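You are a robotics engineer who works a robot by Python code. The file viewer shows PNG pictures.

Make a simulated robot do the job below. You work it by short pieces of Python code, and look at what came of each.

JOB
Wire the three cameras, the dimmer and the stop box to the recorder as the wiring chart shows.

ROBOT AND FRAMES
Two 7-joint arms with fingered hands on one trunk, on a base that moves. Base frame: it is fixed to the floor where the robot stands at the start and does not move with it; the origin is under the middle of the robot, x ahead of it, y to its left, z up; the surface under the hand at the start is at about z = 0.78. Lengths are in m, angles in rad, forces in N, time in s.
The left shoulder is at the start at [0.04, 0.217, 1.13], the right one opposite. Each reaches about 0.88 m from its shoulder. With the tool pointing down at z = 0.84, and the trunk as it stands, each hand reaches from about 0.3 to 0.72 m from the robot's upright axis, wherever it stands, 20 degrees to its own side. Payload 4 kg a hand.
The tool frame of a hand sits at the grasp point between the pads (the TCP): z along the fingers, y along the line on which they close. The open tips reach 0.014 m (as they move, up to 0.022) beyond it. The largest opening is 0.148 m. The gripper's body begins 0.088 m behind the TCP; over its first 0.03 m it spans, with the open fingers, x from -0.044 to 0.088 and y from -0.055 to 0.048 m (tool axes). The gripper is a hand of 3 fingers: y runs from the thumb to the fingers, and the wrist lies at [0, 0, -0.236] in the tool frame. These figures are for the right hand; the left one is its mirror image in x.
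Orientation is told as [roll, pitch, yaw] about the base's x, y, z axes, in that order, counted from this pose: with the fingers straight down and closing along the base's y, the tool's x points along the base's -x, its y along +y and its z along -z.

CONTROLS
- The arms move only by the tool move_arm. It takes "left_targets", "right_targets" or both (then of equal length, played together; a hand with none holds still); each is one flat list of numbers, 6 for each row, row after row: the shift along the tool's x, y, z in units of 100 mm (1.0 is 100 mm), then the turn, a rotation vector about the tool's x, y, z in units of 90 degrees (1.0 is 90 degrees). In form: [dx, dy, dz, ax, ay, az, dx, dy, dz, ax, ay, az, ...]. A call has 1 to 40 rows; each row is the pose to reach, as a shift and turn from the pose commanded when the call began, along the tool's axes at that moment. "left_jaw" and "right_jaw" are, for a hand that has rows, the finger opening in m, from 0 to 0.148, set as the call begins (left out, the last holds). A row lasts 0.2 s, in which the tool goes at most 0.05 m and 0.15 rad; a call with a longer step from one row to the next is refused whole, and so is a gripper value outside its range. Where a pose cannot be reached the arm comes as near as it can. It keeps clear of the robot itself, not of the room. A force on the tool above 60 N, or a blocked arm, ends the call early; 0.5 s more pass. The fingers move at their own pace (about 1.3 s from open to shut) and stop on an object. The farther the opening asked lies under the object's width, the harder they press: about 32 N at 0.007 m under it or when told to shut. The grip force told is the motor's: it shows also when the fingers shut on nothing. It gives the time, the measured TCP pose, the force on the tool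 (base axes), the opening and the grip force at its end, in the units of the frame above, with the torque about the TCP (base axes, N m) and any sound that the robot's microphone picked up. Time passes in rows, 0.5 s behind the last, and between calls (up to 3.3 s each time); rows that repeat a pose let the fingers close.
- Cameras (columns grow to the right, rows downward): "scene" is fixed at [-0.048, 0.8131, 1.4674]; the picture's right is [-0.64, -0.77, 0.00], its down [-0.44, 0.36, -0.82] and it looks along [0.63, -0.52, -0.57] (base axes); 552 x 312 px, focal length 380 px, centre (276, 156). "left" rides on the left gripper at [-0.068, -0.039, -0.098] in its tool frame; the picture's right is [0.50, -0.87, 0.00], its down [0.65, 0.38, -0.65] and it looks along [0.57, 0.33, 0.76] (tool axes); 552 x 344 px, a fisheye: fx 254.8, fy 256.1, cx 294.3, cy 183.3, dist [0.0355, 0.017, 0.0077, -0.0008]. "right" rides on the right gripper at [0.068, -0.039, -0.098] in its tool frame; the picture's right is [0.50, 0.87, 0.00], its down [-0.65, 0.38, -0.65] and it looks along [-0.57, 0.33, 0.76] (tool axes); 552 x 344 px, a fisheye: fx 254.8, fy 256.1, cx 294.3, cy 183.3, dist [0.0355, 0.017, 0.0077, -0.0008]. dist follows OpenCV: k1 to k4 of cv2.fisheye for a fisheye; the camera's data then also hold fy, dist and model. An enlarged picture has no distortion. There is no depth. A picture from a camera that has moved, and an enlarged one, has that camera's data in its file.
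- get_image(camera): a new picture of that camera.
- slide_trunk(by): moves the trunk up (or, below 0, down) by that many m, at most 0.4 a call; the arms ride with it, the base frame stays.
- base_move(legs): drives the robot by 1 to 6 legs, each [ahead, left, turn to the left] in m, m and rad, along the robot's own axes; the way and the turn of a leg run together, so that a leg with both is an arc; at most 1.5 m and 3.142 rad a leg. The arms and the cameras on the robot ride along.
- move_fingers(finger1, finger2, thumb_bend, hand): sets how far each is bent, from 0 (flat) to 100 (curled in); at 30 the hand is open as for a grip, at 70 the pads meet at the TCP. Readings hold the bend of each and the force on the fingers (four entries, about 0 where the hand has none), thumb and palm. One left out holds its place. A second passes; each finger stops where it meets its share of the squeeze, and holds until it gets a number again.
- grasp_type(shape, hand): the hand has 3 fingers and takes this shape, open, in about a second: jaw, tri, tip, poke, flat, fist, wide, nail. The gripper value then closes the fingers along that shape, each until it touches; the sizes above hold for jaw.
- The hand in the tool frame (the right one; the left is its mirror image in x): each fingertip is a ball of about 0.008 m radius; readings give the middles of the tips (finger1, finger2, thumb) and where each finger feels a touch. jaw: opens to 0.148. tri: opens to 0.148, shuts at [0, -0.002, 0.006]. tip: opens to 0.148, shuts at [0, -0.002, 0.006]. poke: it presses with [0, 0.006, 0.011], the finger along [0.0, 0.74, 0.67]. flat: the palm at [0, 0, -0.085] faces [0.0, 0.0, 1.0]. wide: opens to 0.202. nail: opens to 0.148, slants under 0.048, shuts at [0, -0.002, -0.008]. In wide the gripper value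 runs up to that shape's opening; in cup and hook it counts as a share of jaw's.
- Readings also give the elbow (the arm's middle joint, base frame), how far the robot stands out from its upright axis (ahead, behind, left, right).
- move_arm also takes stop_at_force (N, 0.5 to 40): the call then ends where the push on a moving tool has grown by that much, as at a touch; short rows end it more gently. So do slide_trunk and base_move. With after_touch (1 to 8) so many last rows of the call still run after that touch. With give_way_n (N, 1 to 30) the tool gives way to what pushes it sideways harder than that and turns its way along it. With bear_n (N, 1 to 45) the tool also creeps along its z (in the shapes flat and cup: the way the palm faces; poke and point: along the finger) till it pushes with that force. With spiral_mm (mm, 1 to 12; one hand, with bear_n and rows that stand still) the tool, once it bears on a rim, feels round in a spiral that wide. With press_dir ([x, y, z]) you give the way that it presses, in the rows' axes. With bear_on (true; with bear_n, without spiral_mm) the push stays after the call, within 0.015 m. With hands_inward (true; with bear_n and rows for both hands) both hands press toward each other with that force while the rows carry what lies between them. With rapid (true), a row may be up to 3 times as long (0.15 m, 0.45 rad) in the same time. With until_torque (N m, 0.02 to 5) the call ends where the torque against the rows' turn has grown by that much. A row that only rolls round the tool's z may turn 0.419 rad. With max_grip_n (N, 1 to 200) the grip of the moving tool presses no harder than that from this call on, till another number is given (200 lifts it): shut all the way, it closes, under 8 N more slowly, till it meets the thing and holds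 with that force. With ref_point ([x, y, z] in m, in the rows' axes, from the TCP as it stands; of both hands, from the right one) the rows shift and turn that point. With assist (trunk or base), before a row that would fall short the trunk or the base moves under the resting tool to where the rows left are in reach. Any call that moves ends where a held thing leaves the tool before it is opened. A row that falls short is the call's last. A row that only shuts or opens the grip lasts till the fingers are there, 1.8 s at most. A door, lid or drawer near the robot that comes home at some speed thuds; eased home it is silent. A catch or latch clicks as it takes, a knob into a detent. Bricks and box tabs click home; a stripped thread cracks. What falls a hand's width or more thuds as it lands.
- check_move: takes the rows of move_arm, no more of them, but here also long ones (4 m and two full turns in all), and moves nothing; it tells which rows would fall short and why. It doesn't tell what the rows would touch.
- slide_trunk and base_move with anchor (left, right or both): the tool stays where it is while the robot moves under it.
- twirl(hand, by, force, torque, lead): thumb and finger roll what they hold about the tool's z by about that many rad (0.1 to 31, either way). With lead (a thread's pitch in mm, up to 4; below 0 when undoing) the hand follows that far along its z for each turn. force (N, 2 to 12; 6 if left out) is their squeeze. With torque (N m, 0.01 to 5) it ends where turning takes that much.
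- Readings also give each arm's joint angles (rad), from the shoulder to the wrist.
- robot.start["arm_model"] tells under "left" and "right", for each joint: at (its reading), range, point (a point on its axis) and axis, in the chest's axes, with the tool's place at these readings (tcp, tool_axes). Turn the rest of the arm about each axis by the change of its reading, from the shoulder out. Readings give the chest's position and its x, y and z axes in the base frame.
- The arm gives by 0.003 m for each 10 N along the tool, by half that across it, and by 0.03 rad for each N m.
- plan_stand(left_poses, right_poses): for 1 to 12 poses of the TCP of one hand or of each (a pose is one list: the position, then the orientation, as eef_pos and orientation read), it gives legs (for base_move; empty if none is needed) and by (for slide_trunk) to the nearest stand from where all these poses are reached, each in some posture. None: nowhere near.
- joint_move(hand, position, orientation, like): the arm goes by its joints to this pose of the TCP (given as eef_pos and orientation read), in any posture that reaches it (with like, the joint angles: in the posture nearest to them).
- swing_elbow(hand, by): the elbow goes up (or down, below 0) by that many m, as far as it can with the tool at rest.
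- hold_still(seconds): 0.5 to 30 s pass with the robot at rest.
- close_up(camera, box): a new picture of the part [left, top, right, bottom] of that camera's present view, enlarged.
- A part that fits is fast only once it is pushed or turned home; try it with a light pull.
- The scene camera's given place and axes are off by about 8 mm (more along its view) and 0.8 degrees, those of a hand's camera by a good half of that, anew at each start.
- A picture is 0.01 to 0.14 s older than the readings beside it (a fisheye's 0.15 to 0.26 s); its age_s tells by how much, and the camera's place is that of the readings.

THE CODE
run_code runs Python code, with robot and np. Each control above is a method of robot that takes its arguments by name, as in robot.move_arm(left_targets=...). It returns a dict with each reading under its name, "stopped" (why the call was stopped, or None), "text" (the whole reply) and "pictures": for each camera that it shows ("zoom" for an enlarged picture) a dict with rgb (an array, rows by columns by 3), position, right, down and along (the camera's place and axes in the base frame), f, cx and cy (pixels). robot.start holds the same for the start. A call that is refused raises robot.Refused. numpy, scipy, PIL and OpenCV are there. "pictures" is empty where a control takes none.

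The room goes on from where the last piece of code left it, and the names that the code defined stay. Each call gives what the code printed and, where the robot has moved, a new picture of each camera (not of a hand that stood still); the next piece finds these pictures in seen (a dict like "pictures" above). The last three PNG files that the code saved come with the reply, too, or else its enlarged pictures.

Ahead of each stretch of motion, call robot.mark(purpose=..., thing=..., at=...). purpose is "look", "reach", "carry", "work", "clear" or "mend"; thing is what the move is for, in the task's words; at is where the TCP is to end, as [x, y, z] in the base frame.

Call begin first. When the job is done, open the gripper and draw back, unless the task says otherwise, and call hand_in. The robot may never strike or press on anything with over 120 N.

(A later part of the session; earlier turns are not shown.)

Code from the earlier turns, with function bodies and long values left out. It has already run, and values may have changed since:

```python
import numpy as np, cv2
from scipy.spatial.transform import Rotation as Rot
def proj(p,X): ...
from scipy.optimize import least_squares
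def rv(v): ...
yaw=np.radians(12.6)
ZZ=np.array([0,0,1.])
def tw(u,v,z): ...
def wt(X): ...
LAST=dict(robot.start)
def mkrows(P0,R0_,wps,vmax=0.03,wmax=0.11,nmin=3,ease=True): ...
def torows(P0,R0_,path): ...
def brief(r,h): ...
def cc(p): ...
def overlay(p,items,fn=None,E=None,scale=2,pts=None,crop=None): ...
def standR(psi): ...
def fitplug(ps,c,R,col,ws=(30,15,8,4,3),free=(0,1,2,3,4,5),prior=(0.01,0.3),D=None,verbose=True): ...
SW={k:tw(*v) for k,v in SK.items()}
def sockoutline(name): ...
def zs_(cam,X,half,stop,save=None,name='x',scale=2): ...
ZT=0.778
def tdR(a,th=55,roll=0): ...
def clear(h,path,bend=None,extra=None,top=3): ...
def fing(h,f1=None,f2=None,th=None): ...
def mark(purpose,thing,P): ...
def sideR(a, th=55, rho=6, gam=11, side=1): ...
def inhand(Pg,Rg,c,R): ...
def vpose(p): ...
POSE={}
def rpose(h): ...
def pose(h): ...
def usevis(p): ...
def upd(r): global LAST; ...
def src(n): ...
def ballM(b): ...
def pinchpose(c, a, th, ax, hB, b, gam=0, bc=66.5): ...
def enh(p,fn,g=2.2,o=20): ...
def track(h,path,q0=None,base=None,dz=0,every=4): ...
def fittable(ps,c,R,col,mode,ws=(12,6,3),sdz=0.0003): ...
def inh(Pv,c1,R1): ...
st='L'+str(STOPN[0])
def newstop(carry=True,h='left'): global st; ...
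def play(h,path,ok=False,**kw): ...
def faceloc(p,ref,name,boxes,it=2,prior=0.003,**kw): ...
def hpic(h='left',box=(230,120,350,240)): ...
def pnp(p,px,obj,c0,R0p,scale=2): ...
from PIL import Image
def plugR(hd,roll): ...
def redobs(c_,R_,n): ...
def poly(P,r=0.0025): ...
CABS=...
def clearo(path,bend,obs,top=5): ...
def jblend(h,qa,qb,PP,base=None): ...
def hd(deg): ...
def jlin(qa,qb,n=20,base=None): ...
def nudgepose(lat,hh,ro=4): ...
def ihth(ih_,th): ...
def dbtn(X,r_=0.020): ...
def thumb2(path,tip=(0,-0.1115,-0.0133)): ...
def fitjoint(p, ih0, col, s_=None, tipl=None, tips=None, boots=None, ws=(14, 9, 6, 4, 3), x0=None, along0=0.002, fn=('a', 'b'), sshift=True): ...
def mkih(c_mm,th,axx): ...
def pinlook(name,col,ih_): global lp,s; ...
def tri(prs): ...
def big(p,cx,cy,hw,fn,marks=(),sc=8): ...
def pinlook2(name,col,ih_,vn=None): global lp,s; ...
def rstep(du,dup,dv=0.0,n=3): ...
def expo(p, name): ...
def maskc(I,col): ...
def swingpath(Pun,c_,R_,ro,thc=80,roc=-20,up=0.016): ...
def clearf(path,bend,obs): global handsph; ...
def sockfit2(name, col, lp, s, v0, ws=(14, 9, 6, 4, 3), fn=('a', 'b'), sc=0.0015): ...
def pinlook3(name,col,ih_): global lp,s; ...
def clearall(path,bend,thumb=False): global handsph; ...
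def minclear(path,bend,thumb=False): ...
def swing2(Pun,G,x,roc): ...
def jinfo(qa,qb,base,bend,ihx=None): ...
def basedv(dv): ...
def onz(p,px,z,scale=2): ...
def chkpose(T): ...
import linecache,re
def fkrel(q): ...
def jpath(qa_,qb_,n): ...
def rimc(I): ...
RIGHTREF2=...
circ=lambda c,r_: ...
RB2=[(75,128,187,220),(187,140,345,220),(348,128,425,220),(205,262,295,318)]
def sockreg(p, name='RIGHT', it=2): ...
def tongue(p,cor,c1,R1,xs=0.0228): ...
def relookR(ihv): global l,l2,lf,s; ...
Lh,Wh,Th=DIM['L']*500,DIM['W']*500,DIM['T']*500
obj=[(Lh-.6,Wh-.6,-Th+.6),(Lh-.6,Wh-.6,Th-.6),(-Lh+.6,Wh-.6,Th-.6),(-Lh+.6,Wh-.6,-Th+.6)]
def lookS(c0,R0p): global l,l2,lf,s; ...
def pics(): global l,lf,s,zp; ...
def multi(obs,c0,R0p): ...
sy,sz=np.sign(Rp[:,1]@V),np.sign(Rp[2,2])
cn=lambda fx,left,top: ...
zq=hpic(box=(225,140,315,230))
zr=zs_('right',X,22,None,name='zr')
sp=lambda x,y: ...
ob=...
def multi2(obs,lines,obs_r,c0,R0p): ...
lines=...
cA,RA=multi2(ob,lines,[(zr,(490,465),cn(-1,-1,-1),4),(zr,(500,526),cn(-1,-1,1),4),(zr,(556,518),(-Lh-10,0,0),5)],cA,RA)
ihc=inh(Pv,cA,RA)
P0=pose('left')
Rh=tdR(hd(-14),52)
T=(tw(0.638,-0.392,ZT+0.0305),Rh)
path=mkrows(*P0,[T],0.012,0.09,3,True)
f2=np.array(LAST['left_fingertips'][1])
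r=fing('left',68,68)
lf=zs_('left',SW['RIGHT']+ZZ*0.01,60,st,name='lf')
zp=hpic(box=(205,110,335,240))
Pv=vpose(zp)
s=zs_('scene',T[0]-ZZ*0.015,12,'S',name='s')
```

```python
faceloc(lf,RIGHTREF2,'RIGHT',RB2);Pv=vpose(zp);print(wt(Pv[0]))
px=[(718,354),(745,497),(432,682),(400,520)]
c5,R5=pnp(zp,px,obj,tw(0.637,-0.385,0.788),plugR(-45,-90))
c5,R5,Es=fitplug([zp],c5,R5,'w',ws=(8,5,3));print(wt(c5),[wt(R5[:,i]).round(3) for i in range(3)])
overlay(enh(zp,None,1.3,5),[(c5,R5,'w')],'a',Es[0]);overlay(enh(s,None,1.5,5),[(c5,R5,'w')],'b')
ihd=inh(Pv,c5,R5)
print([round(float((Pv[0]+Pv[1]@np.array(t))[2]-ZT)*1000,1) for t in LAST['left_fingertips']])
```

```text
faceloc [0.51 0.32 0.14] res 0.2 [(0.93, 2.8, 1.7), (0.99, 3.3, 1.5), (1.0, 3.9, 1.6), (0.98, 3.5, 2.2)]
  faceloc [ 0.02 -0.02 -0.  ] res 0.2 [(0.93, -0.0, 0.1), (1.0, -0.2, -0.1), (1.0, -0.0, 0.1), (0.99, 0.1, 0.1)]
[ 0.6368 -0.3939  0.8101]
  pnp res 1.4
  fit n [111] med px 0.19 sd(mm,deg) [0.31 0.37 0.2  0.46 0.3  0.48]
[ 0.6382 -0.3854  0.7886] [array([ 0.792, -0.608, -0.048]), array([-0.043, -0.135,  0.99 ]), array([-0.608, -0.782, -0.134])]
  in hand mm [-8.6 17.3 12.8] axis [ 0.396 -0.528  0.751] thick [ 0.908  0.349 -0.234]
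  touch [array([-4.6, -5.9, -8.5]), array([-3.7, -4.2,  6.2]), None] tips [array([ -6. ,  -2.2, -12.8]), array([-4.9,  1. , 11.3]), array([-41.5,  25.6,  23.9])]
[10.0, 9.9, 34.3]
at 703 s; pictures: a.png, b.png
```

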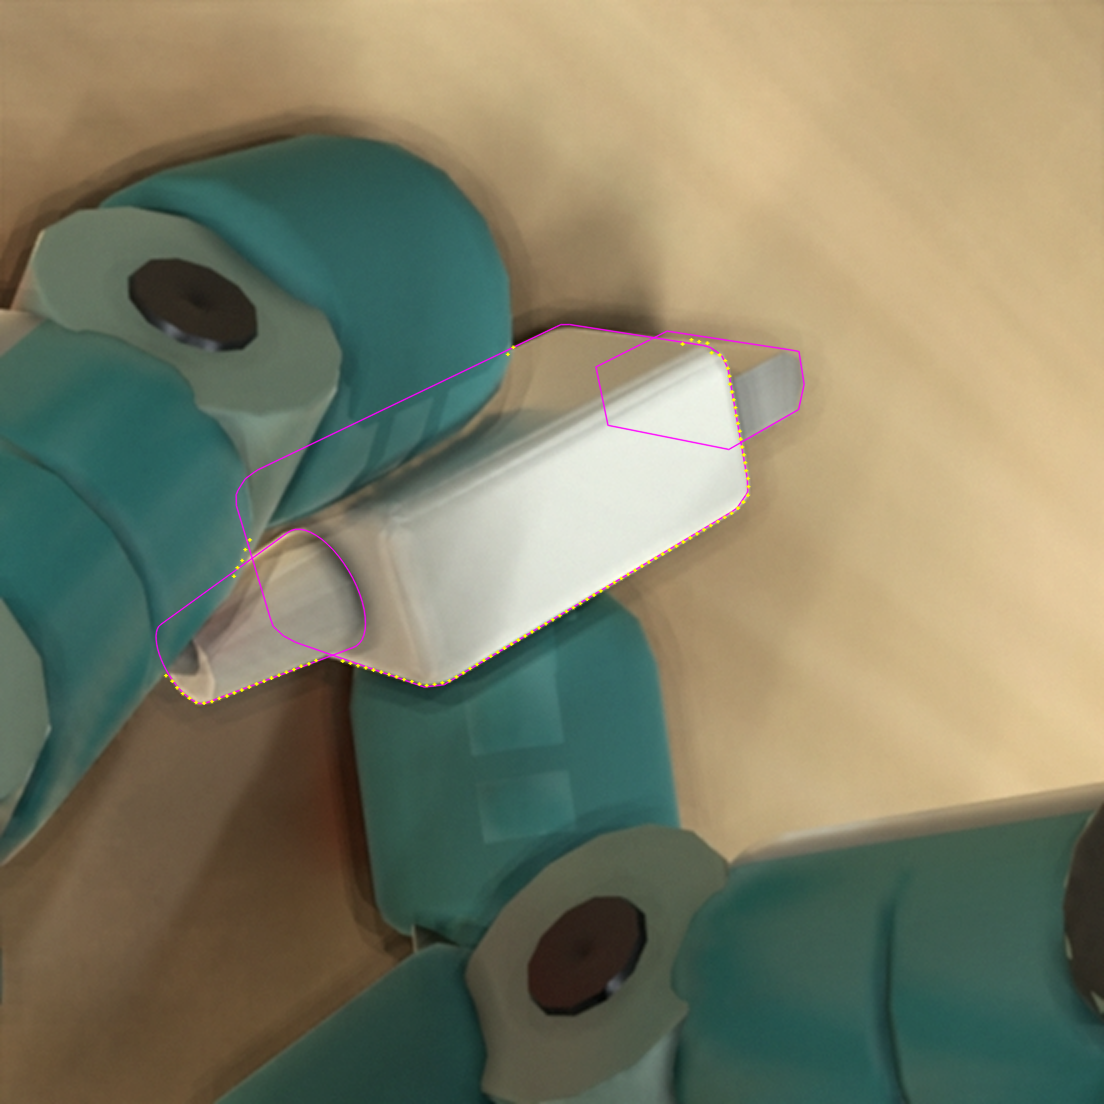

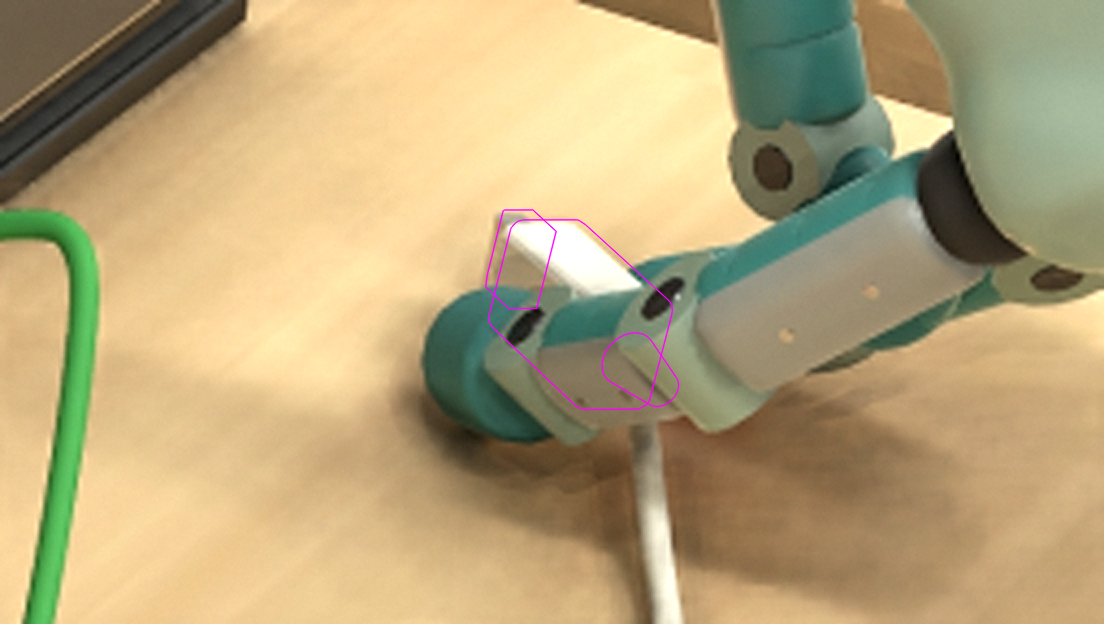

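```python
ks=[k for k in linecache.cache if re.match(r'code\d+$',k)];ks.sort(key=lambda k:int(k[4:]))
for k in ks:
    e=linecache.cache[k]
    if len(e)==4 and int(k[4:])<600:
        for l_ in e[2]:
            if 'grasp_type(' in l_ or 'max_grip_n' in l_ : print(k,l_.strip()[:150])
print(LAST['left_shape'])
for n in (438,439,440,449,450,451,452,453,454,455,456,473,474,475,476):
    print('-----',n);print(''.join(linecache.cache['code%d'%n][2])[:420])
```

```text
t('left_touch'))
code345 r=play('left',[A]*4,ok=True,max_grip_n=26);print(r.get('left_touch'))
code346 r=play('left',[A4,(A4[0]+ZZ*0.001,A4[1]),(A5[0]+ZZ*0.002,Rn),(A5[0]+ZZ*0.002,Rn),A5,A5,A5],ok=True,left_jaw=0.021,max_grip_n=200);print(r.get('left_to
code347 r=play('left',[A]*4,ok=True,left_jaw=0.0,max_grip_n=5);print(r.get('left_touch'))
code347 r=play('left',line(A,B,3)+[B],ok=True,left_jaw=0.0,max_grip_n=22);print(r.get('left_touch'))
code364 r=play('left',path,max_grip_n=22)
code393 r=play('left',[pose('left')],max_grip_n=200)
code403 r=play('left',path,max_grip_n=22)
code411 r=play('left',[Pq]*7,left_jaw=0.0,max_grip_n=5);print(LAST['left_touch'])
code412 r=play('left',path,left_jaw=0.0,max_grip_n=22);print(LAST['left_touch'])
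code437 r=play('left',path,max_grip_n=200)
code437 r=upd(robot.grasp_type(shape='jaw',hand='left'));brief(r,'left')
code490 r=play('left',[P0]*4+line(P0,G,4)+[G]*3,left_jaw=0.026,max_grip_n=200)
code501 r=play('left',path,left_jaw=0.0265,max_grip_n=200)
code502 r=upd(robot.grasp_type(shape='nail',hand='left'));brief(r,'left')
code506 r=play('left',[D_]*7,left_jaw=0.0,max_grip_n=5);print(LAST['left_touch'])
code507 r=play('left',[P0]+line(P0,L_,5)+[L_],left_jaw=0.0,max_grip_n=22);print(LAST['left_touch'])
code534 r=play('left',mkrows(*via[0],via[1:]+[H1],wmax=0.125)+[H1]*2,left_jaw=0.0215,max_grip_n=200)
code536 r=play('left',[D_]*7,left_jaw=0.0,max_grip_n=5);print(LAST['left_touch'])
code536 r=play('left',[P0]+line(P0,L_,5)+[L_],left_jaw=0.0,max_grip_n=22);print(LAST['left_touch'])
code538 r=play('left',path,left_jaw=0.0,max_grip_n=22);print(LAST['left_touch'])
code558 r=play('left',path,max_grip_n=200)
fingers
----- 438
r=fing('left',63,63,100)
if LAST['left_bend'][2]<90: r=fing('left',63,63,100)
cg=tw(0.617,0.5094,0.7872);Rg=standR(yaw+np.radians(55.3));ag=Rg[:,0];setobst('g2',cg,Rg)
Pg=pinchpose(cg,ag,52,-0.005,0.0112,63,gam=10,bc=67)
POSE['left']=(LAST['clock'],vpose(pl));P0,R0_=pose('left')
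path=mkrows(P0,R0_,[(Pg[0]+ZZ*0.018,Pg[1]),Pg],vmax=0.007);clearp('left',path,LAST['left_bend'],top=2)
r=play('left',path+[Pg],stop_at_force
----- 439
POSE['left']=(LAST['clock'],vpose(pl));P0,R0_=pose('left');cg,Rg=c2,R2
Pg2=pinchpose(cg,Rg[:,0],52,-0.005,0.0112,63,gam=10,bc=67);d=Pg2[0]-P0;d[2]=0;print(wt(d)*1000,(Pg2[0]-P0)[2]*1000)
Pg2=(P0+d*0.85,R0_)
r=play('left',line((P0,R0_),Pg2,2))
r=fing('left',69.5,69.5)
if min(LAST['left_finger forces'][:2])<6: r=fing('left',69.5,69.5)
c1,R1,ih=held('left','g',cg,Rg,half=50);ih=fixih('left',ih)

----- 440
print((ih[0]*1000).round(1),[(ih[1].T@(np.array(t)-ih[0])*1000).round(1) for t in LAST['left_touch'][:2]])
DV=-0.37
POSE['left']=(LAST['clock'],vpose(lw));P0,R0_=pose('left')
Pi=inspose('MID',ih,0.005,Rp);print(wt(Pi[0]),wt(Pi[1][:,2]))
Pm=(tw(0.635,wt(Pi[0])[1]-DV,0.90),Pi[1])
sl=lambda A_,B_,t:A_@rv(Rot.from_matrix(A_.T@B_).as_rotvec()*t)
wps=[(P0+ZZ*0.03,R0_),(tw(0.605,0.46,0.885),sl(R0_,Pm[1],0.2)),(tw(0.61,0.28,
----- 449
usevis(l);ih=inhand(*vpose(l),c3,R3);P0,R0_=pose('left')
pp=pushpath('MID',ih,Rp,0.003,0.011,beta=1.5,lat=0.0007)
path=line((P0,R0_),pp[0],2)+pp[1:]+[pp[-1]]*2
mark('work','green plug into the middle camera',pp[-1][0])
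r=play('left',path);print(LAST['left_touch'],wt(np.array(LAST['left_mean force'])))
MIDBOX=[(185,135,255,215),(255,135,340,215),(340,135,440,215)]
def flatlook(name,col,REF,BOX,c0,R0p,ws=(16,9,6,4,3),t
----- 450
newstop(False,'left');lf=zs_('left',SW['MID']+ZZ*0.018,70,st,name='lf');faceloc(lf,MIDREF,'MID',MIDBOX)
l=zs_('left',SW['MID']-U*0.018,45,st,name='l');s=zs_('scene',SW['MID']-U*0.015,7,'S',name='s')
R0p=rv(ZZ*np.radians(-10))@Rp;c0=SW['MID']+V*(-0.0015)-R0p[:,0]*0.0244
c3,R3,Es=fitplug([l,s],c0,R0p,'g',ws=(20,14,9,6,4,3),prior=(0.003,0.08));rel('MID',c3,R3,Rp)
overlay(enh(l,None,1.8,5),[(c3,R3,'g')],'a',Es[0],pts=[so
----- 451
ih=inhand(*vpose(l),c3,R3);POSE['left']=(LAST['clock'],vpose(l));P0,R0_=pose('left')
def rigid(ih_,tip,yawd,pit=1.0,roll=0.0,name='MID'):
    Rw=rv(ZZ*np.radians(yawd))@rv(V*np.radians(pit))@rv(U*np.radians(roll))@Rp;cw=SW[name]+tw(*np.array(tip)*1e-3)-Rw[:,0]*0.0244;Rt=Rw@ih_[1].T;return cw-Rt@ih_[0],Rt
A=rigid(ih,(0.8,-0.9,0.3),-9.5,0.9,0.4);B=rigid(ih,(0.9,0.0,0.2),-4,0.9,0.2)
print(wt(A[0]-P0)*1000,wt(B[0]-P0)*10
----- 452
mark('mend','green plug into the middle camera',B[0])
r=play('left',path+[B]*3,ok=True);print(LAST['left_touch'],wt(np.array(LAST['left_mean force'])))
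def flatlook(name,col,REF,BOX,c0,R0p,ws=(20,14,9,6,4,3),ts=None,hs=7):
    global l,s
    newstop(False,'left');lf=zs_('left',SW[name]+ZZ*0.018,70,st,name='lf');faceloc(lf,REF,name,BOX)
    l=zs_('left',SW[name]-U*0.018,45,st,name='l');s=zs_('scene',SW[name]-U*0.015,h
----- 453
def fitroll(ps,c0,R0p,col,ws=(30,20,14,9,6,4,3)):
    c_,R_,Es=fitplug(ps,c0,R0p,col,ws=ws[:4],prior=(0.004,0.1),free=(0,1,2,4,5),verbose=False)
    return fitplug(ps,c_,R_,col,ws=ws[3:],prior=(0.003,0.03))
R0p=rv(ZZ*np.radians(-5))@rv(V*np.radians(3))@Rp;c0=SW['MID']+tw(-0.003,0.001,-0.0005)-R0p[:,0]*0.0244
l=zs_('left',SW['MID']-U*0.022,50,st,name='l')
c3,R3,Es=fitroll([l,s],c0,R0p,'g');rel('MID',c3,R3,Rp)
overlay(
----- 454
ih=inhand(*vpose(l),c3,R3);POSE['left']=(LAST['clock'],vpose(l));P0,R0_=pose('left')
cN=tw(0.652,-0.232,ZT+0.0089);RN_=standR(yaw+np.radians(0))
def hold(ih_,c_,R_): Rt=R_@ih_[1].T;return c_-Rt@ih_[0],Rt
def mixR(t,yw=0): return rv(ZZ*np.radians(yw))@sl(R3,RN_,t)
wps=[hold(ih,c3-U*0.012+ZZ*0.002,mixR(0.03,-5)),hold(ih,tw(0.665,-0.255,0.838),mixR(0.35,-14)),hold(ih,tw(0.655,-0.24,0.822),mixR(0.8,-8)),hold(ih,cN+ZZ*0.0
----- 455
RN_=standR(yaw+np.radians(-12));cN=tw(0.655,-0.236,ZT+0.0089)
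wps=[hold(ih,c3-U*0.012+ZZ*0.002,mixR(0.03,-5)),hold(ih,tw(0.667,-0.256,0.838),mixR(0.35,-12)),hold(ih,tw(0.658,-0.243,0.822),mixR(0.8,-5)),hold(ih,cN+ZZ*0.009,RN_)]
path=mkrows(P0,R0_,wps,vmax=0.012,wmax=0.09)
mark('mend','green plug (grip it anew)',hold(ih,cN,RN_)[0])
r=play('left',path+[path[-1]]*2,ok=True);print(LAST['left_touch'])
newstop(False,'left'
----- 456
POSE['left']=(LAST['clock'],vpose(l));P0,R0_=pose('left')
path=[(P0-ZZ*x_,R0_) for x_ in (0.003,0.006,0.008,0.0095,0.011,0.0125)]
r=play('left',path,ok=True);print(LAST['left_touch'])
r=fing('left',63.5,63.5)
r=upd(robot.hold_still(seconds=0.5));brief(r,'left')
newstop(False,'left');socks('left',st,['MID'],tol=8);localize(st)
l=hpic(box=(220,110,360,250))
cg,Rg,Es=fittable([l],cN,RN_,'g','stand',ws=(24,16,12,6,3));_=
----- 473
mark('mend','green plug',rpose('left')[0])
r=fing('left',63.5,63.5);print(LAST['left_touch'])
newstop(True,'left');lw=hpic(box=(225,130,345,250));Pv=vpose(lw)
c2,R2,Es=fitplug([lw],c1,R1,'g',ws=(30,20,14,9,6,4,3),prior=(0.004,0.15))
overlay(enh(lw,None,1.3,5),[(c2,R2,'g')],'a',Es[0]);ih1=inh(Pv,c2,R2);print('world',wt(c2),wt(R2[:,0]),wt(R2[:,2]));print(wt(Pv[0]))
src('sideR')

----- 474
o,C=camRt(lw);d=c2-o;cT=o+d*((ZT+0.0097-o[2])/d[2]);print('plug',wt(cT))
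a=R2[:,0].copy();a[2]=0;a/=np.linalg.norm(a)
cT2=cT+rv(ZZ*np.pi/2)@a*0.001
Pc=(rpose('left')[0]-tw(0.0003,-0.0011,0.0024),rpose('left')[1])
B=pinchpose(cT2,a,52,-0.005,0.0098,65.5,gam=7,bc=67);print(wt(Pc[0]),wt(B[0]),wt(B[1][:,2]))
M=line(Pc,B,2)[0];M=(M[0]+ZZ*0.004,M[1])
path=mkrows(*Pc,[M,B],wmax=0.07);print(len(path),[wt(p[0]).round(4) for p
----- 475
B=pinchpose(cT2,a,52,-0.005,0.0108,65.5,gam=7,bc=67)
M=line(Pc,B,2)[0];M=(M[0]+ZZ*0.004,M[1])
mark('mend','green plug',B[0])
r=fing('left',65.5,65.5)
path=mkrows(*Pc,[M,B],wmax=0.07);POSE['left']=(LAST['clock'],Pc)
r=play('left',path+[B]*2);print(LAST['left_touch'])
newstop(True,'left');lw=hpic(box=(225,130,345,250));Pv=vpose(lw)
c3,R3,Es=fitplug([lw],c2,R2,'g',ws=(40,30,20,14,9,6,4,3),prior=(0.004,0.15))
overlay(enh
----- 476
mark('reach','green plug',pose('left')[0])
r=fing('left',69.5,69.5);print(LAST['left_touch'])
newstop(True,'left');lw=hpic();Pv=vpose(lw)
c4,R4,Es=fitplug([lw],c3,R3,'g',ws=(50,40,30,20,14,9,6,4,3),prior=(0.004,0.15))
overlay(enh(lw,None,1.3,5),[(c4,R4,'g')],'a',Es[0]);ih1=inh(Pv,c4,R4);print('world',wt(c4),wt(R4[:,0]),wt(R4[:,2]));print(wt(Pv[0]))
at 703 s; pictures: none, as the robot has not moved
```

```python
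mark('mend','white plug',rpose('left')[0])
r=fing('left',56,61);print(r.get('heard'),r.get('left_touch'))
def tablook(c,R,ws=(40,24,12,6,3)):
    global lf,zp,Pv
    newstop(False,'left');lf=zs_('left',SW['RIGHT']+ZZ*0.015,60,st,name='lf')
    try: faceloc(lf,RIGHTREF2,'RIGHT',RB2)
    except Exception as e: print('faceloc',e)
    zp=zs_('left',c,62,st,name='zp');Pv=vpose(zp)
    c2,R2,Es=fittable([zp],c,R,'w','stand',ws=ws)
    overlay(enh(zp,None,1.3,5),[(c2,R2,'w')],'a',Es[0]);print('  tcp',wt(Pv[0]),'in hand',(inhand(*Pv,c2,R2)[0]*1000).round(1))
    return c2,R2
cW,RW=tablook(c5,standR(yaw+np.radians(-37.5)))
```

```text
t 704.5 stopped None | uvz [ 0.6376 -0.3935  0.811 ] F(uvz) [ 1.8 -1.6  5.2] T [-0.08  0.01  0.03] w 0.0399 gf 2.6
   q [0.468, 0.703, -0.565, 2.005, 0.71, -1.47, -1.976] elb [ 0.291 -0.134  0.88 ] bend [59.0, 63.0, 99.0] ff [0.1, 4.9, 0.0, 0.1, 0.1, 0.0] tips [[-0.0179, 0.0168, 0.0125], [0.0088, 0.0241, 0.0057], [0.0001, 0.0281, -0.0391]]
None [None, [0.0051, 0.0296, 0.0136], None]
  faceloc [-0.33 -0.46  0.07] res 0.2 [(0.98, -3.1, -0.3), (0.99, -3.5, -0.4), (1.0, -3.8, -0.1), (0.98, -3.3, -0.6)]
  faceloc [ 0.   -0.01 -0.01] res 0.1 [(0.98, -0.0, -0.1), (1.0, -0.1, -0.1), (1.0, -0.0, 0.1), (0.99, 0.1, 0.0)]
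  table fit uvz [ 0.6384 -0.3742  0.7873] yaw 1.1 dz -0.0 n [30] med 1.17
  tcp [ 0.6372 -0.3945  0.811 ] in hand [-20.   21.   11.6]
at 705 s; pictures: scene, a.png
```

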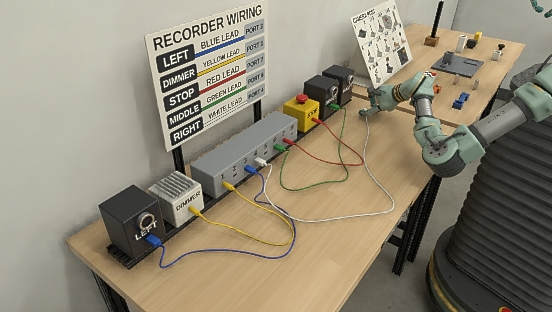

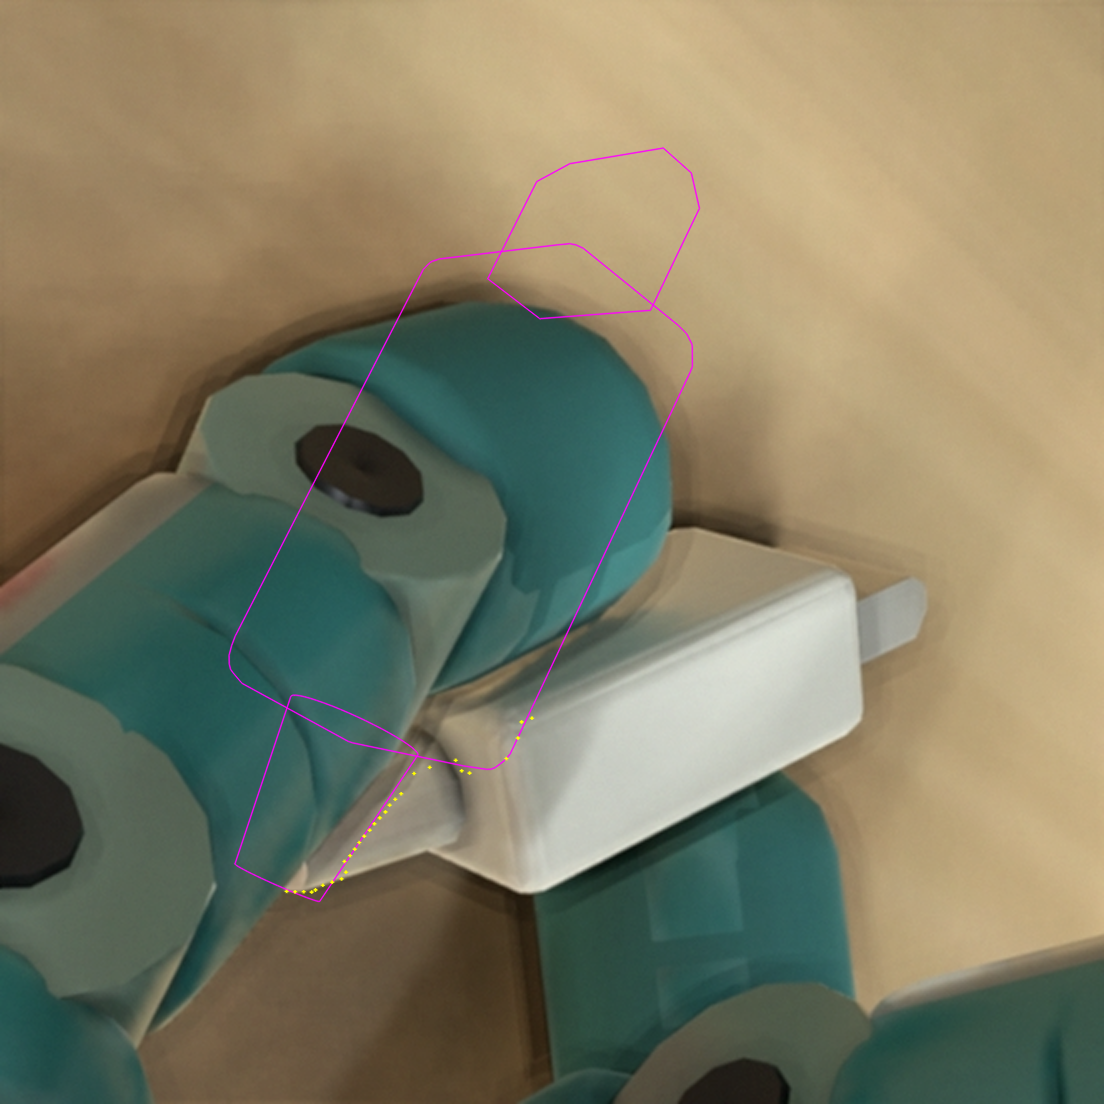

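```python
px=[(848,580),(860,718),(530,890),(515,728)]
c5,R5=pnp(zp,px,obj,c5,R5);c5,R5,Es=fitplug([zp],c5,R5,'w',ws=(8,5,3));print(wt(c5),[wt(R5[:,i]).round(3) for i in range(3)])
aW=R5[:,0]*[1,1,0];aW/=np.linalg.norm(aW);cW=c5.copy();RW=standR(np.arctan2(aW[1],aW[0]))
usevis(zp);P0=pose('left')
Pw=pinchpose(cW,aW,52,-0.005,0.0100,63.5,gam=-3,bc=67)
Hv=(Pw[0]+ZZ*0.055-aW*0.028,Pw[1])
path=mkrows(*P0,[(P0[0]+ZZ*0.022,P0[1]),Hv],0.016,0.1,3,True)
q=track('left',path,every=30);track('left',mkrows(*Hv,[Pw]),q0=q,every=30)
clear('left',[Hv],(30,30,30),top=4);clearo([Hv],(30,30,30),CABS,2)
clear('left',[Pw],(63.5,63.5,100),top=4);clearo([Pw],(63.5,63.5,100),CABS,2)
```

```text
pnp res 1.5
  fit n [107] med px 0.12 sd(mm,deg) [0.42 0.47 0.33 0.41 0.28 0.47]
[ 0.6338 -0.3904  0.787 ] [array([ 0.746, -0.666, -0.026]), array([-0.119, -0.171,  0.978]), array([-0.656, -0.726, -0.207])]
  visual-read tcp mm [-0.4 -1.  -0. ] [ 0.14  0.01 -0.07]
    6 [ 0.47  1.   -0.54  2.01  1.16 -1.05 -2.57] elb [ 0.27 -0.05  0.96] m 0.44 dq 0.11
    2 [ 0.45  0.88 -0.58  1.85  1.07 -0.96 -2.68] elb [ 0.28 -0.08  0.92] m 0.32 dq 0.04
   clearance mm: [('table', np.float64(30.9), 'f1tip', 0), ('RIGHTlens', np.float64(45.9), 'thtip', 0), ('RIGHT', np.float64(58.4), 'thtip', 0), ('MID', np.float64(73.5), 'f1tip', 0)]
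   things mm: [('gcab', 31.0, 'f1dist', 0), ('r1cab', 42.6, 'f1dist', 0)]
   clearance mm: [('table', np.float64(0.3), 'f1tip', 0), ('MIDlens', np.float64(53.3), 'cam', 0), ('MID', np.float64(66.4), 'cam', 0), ('RIGHT', np.float64(73.0), 'f1tip', 0)]
   things mm: [('gcab', 51.7, 'cam', 0), ('r1cab', 57.0, 'f1pip', 0)]
at 705 s; pictures: none, as the robot has not moved
```

```python
mark('mend','white plug',Hv[0])
r=play('left',path)
r=upd(robot.grasp_type(shape='jaw',hand='left'));brief(r,'left')
newstop(False,'left')
zp=zs_('left',cW,45,st,name='zp');Pv=vpose(zp)
overlay(enh(zp,None,1.3,5),[(cW,RW,'w')],'a')
s=zs_('scene',cW,10,'S',name='s');s['stop']='SR';overlay(enh(s,None,1.3,5),[(cW,RW,'w')],'b')
```

```text
t 706.7 stopped None | uvz [ 0.6097 -0.3662  0.854 ] F(uvz) [ 0.4 -0.2  0.5] T [-0.03 -0.03 -0.01] w 0.0399 gf 0.1
   q [0.483, 1.035, -0.546, 2.021, 1.182, -1.04, -2.56] elb [ 0.274 -0.049  0.96 ] bend [56.0, 58.0, 99.0] ff [0.0, 0.1, 0.1, 0.1, 0.0, 0.1] tips [[-0.0292, 0.0165, 0.0058], [0.0152, 0.0287, 0.0095], [0.0001, 0.0281, -0.0391]]
   > left joints allow a turn about the tool's z of: [0.524, -5.76]
   err mm(uvz) [ 0.5  0.9 -1.2] deg [-0.01  0.36 -0.02] rows 7
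t 707.6 stopped None | uvz [ 0.6095 -0.3663  0.8541] F(uvz) [-0.7 -0.3  0.2] T [ 0.01 -0.01  0.  ] w 0.1427 gf 0.2
   q [0.483, 1.035, -0.546, 2.023, 1.182, -1.04, -2.56] elb [ 0.274 -0.049  0.96 ] bend [31.0, 31.0, 32.0] ff [0.1, 0.1, 0.0, 0.0, 0.0, 0.1] tips [[-0.0686, 0.0395, 0.0062], [0.0697, 0.0399, 0.0072], [-0.0006, -0.0746, 0.0092]]
at 708 s; pictures: scene, left, a.png, b.png
```

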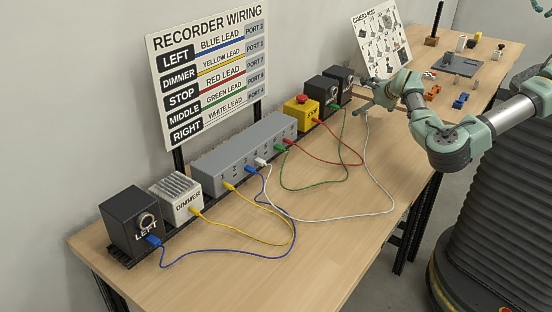

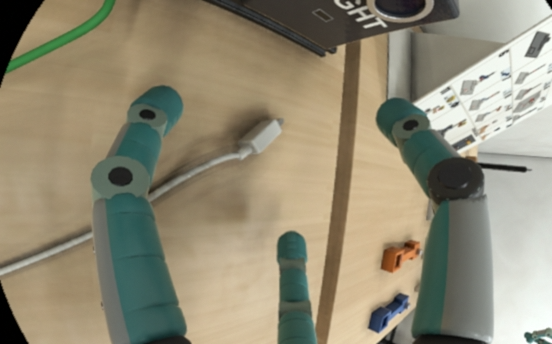

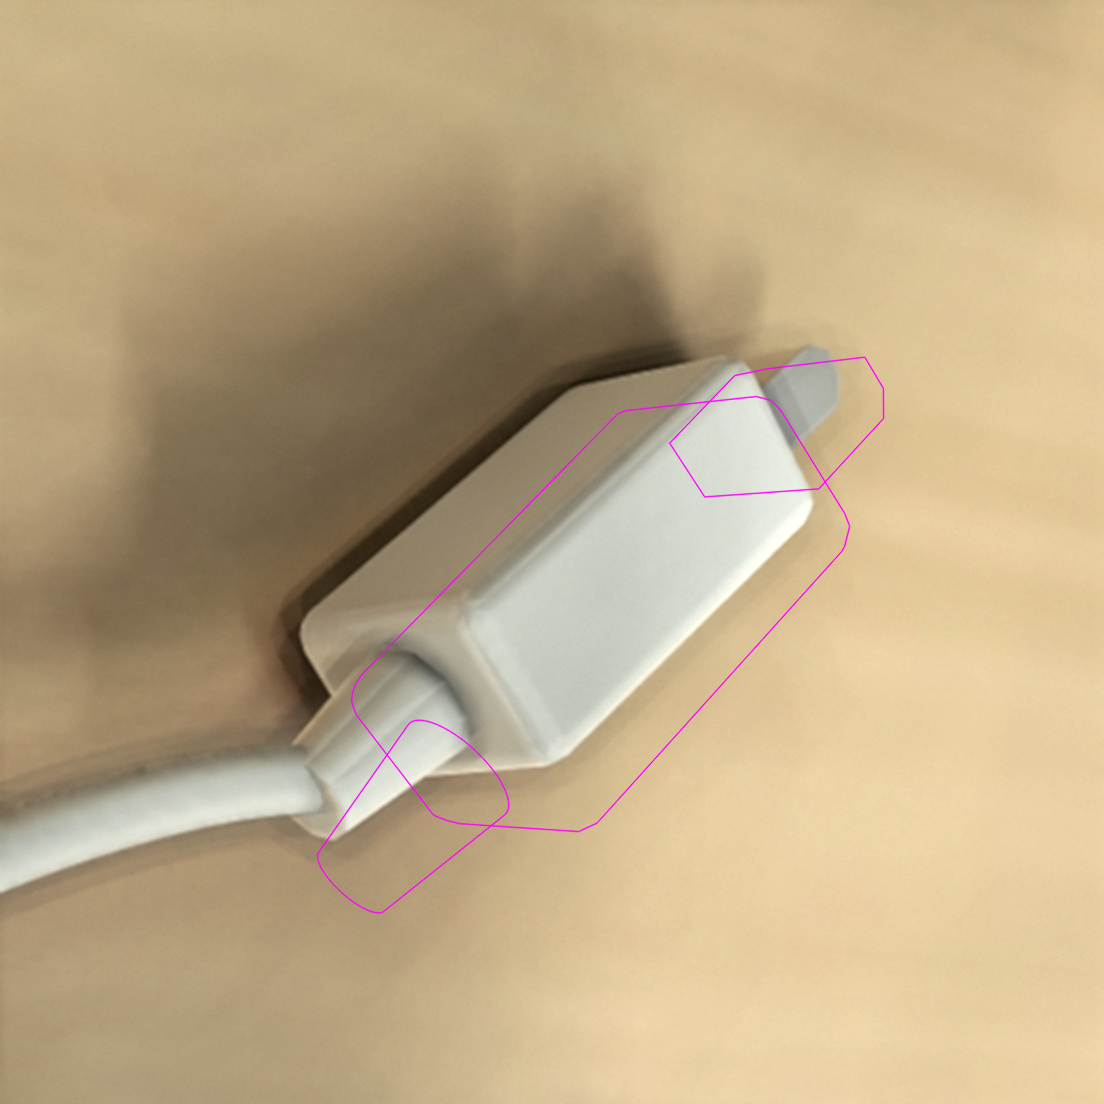

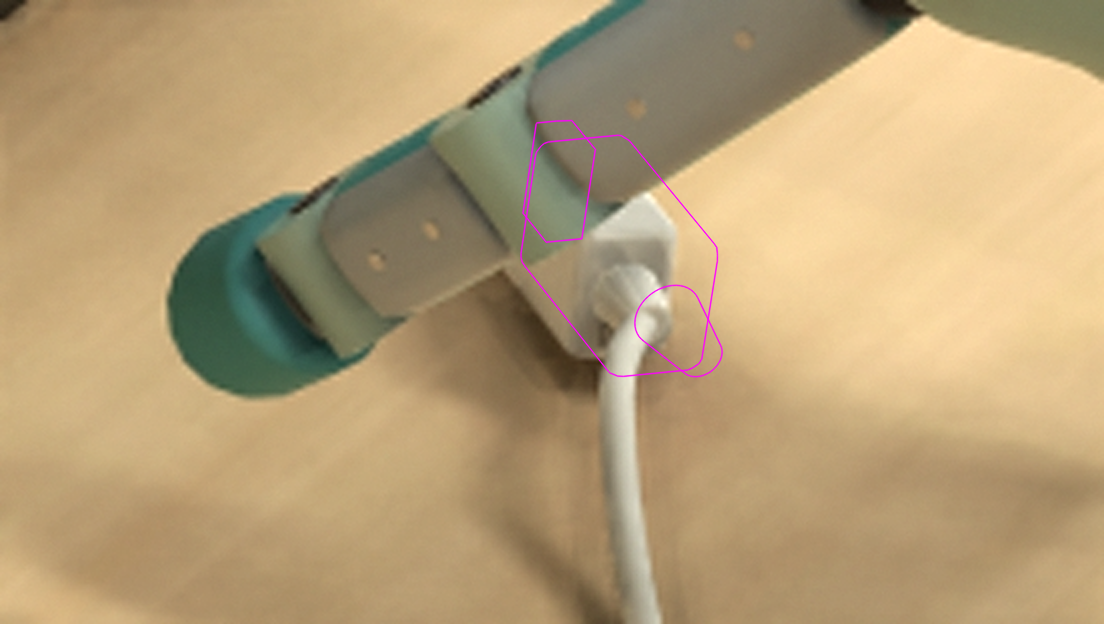

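```python
lf=zs_('left',SW['RIGHT']+ZZ*0.0,40,st,name='lf');sockreg(lf);Pv=vpose(zp);print(wt(Pv[0]),wt(rpose('left')[0]))
px=[(735,365),(808,503),(556,758),(472,603)]
c5,R5=pnp(zp,px,obj,cW,RW);c5,R5,Es=fitplug([zp],c5,R5,'w',ws=(8,5,3));print(wt(c5),[wt(R5[:,i]).round(3) for i in range(3)])
c2,R2,Es=fittable([zp],c5,standR(np.arctan2(R5[1,0],R5[0,0])),'w','stand',ws=(12,6,3))
overlay(enh(zp,None,1.3,5),[(c2,R2,'w')],'a',Es[0]);overlay(enh(s,None,1.3,5),[(c2,R2,'w')],'b')
cW,RW=c2,R2;aW=RW[:,0].copy()
for gam in (0,-4):
    Pw=pinchpose(cW,aW,52,-0.005,0.0100,63.5,gam=gam,bc=67);track('left',mkrows(*vpose(zp),[(Pw[0]+ZZ*0.018,Pw[1]),Pw]),every=30)
```

```text
rim [215.1 284.9] [274.1 305.8]
[ 0.6089 -0.3665  0.854 ] [ 0.6095 -0.3663  0.8541]
  pnp res 1.7
  fit n [135] med px 0.17 sd(mm,deg) [0.27 0.31 0.13 0.27 0.12 0.38]
[ 0.6353 -0.3866  0.7894] [array([ 0.66 , -0.738, -0.139]), array([ 0.086, -0.11 ,  0.99 ]), array([-0.746, -0.666, -0.009])]
  table fit uvz [ 0.6354 -0.3879  0.7872] yaw -45.6 dz -0.1 n [128] med 1.12
    2 [ 0.49  0.92 -0.62  1.78  1.27 -0.89 -2.94] elb [ 0.28 -0.08  0.93] m 0.06 dq 0.04
    2 [ 0.48  0.9  -0.61  1.82  1.15 -0.91 -2.79] elb [ 0.28 -0.08  0.93] m 0.22 dq 0.04
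at 708 s; pictures: a.png, b.png
```

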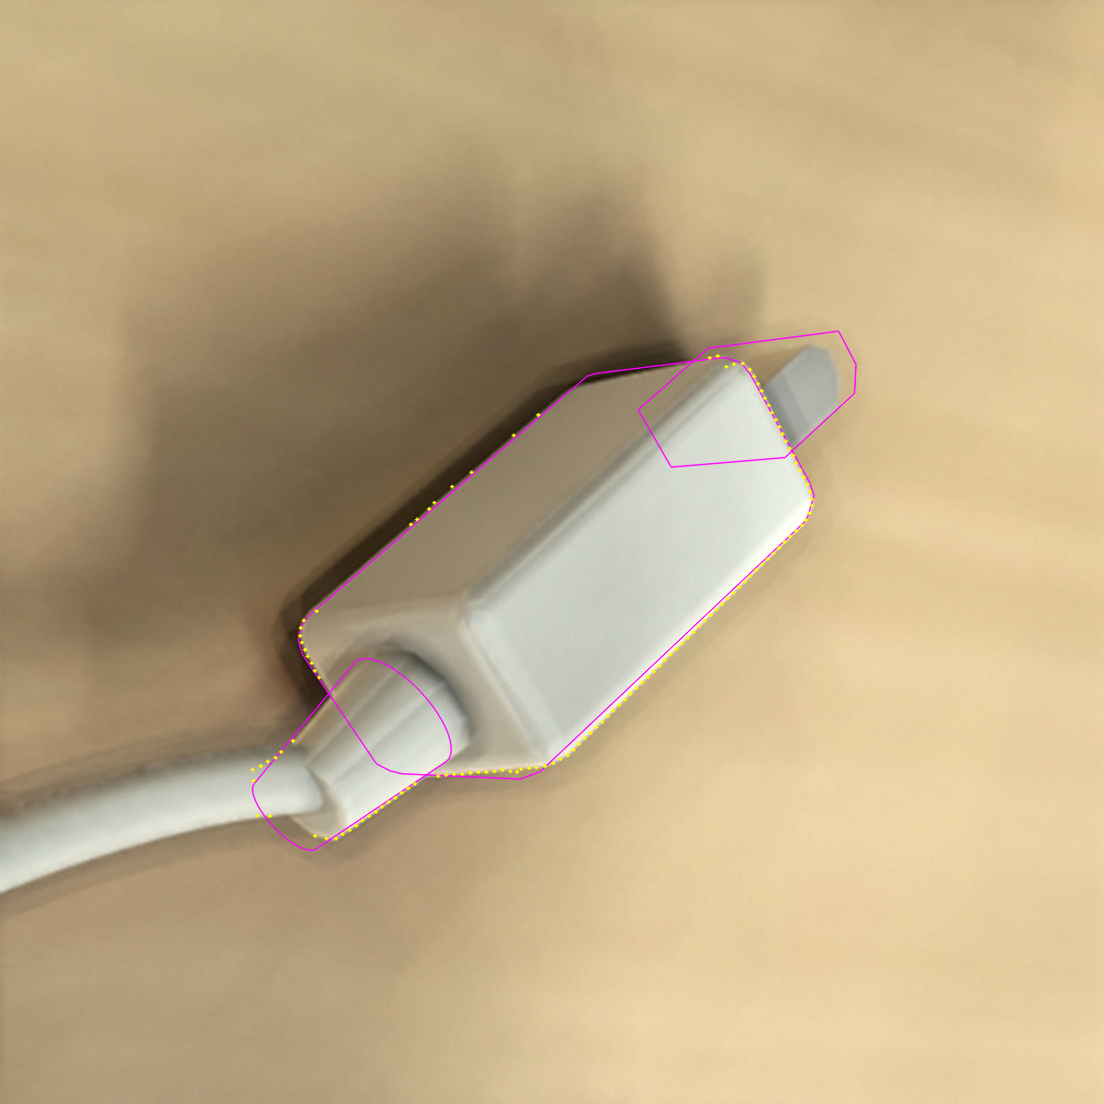

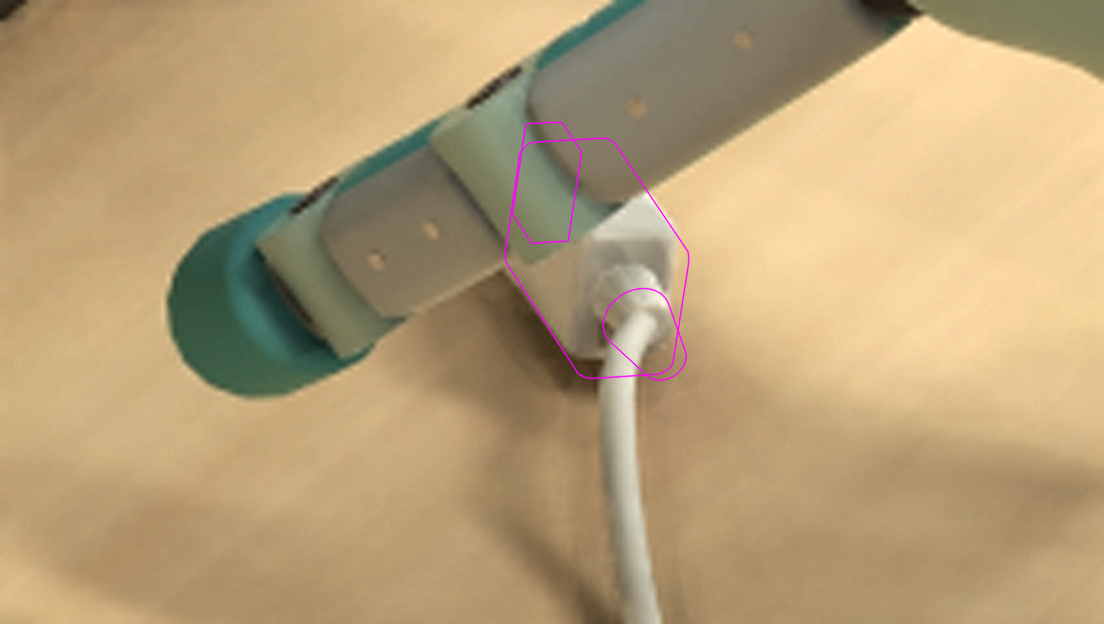

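```python
cW,RW=c5.copy(),R5.copy()
def pinch2(c,R,hB=0.0107,ax=-0.005,gam=0,th0=52):
    a=R[:,0]*[1,1,0];a/=np.linalg.norm(a);pit=np.degrees(np.arcsin(-R[2,0]))
    Rh=sideR(a,th=th0-pit,rho=0,gam=gam)
    X=c+R[:,0]*ax;P=X-Rh@ballM(67);dz=ZT+hB-(P+Rh@ballM(63.5))[2];P=P+R[:,1]*dz/R[2,1]
    return P,Rh
usevis(zp);P0=pose('left')
Pw=pinch2(cW,RW,gam=-2);i_=inhand(*Pw,cW,RW);print((i_[0]*1000).round(1),i_[1].T.round(2),(i_[1].T@(ballM(67)-i_[0])*1000).round(1))
Hv=(Pw[0]+ZZ*0.02,Pw[1]);path=mkrows(*P0,[Hv],0.014,0.1,3,True)
track('left',path+[Pw],every=30);clear('left',[Pw],(63.5,63.5,100))
print(robot.check_move(left_targets=torows(*P0,path+[Pw]))['text'].split('\n')[0])
mark('mend','white plug',Pw[0])
r=fing('left',63.5,63.5,100)
if LAST['left_bend'][2]<92: r=fing('left',63.5,63.5,100)
POSE['left']=(LAST['clock'],P0)
r=play('left',path+[Hv])
def freelook(c,R,ws=(30,18,10,6,3)):
    global lf,zp,Pv
    newstop(False,'left');lf=zs_('left',SW['RIGHT']+ZZ*0.0,40,st,name='lf')
    try: sockreg(lf)
    except Exception as e: print('sockreg',e)
    zp=zs_('left',c,58,st,name='zp');Pv=vpose(zp)
    c2,R2,Es=fitplug([zp],c,R,'w',ws=ws[:2],free=(0,2),prior=(0.003,0.03),verbose=False)
    c2,R2,Es=fitplug([zp],c2,R2,'w',ws=ws[2:],prior=(0.002,0.03))
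    overlay(enh(zp,None,1.3,5),[(c2,R2,'w')],'a',Es[0]);print('  plug',wt(c2),wt(R2[:,0]).round(3),'tcp',wt(Pv[0]),'in hand',(inhand(*Pv,c2,R2)[0]*1000).round(1))
    return c2,R2
c2,R2=freelook(cW,RW)
```

```text
visual-read tcp mm [-0.6 -0.2 -0.1] [-0.03 -0.14 -0.07]
[ 0.2  4.9 10.8] [[ 0.03 -0.62  0.79]
 [ 0.01 -0.79 -0.62]
 [ 1.    0.03 -0.02]] [-5.   1.4 -0. ]
    4 [ 0.61  0.9  -0.67  1.75  1.36 -1.11 -2.85] elb [ 0.31 -0.09  0.95] m 0.15 dq 0.04
   clearance mm: [('table', np.float64(0.9), 'f1tip', 0), ('MIDlens', np.float64(29.3), 'cam', 0), ('MID', np.float64(41.5), 'cam', 0)]
every row is in reach
t 709.0 stopped None | uvz [ 0.6095 -0.3663  0.854 ] F(uvz) [ 0.5  0.5 -0.2] T [0.06 0.02 0.02] w 0.0314 gf 0.2
   q [0.483, 1.035, -0.546, 2.023, 1.182, -1.04, -2.56] elb [ 0.274 -0.049  0.96 ] bend [63.0, 63.0, 100.0] ff [0.0, 0.0, 0.1, 0.0, 0.1, 0.0] tips [[-0.0186, 0.0112, 0.0071], [0.018, 0.0107, 0.006], [0.0, 0.0264, -0.0331]]
t 710.5 stopped None | uvz [ 0.6344 -0.3834  0.8201] F(uvz) [ 0.2 -0.  -0.3] T [ 0.    0.01 -0.02] w 0.036 gf 0.0
   q [0.654, 0.944, -0.679, 1.801, 1.408, -1.14, -2.813] elb [ 0.31  -0.08   0.957] bend [63.0, 63.0, 100.0] ff [0.1, 0.0, 0.0, 0.0, 0.0, 0.0] tips [[-0.0187, 0.0118, 0.0058], [0.018, 0.0107, 0.006], [-0.0005, 0.0291, -0.0396]]
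   > left joints allow a turn about the tool's z of: [0.175, -5.934]
   err mm(uvz) [ 1.2  0.1 -0.5] deg [ 0.05  0.11 -0.06] rows 5
  rim [215.7 284.5] [274.3 305.6]
  fit n [114] med px 0.17 sd(mm,deg) [0.12 0.18 0.13 0.44 0.23 0.36]
  plug [ 0.6361 -0.3876  0.7888] [ 0.659 -0.738 -0.144] tcp [ 0.634  -0.3836  0.8186] in hand [ 1.1 17.6 24.5]
at 710 s; pictures: scene, left, a.png
```

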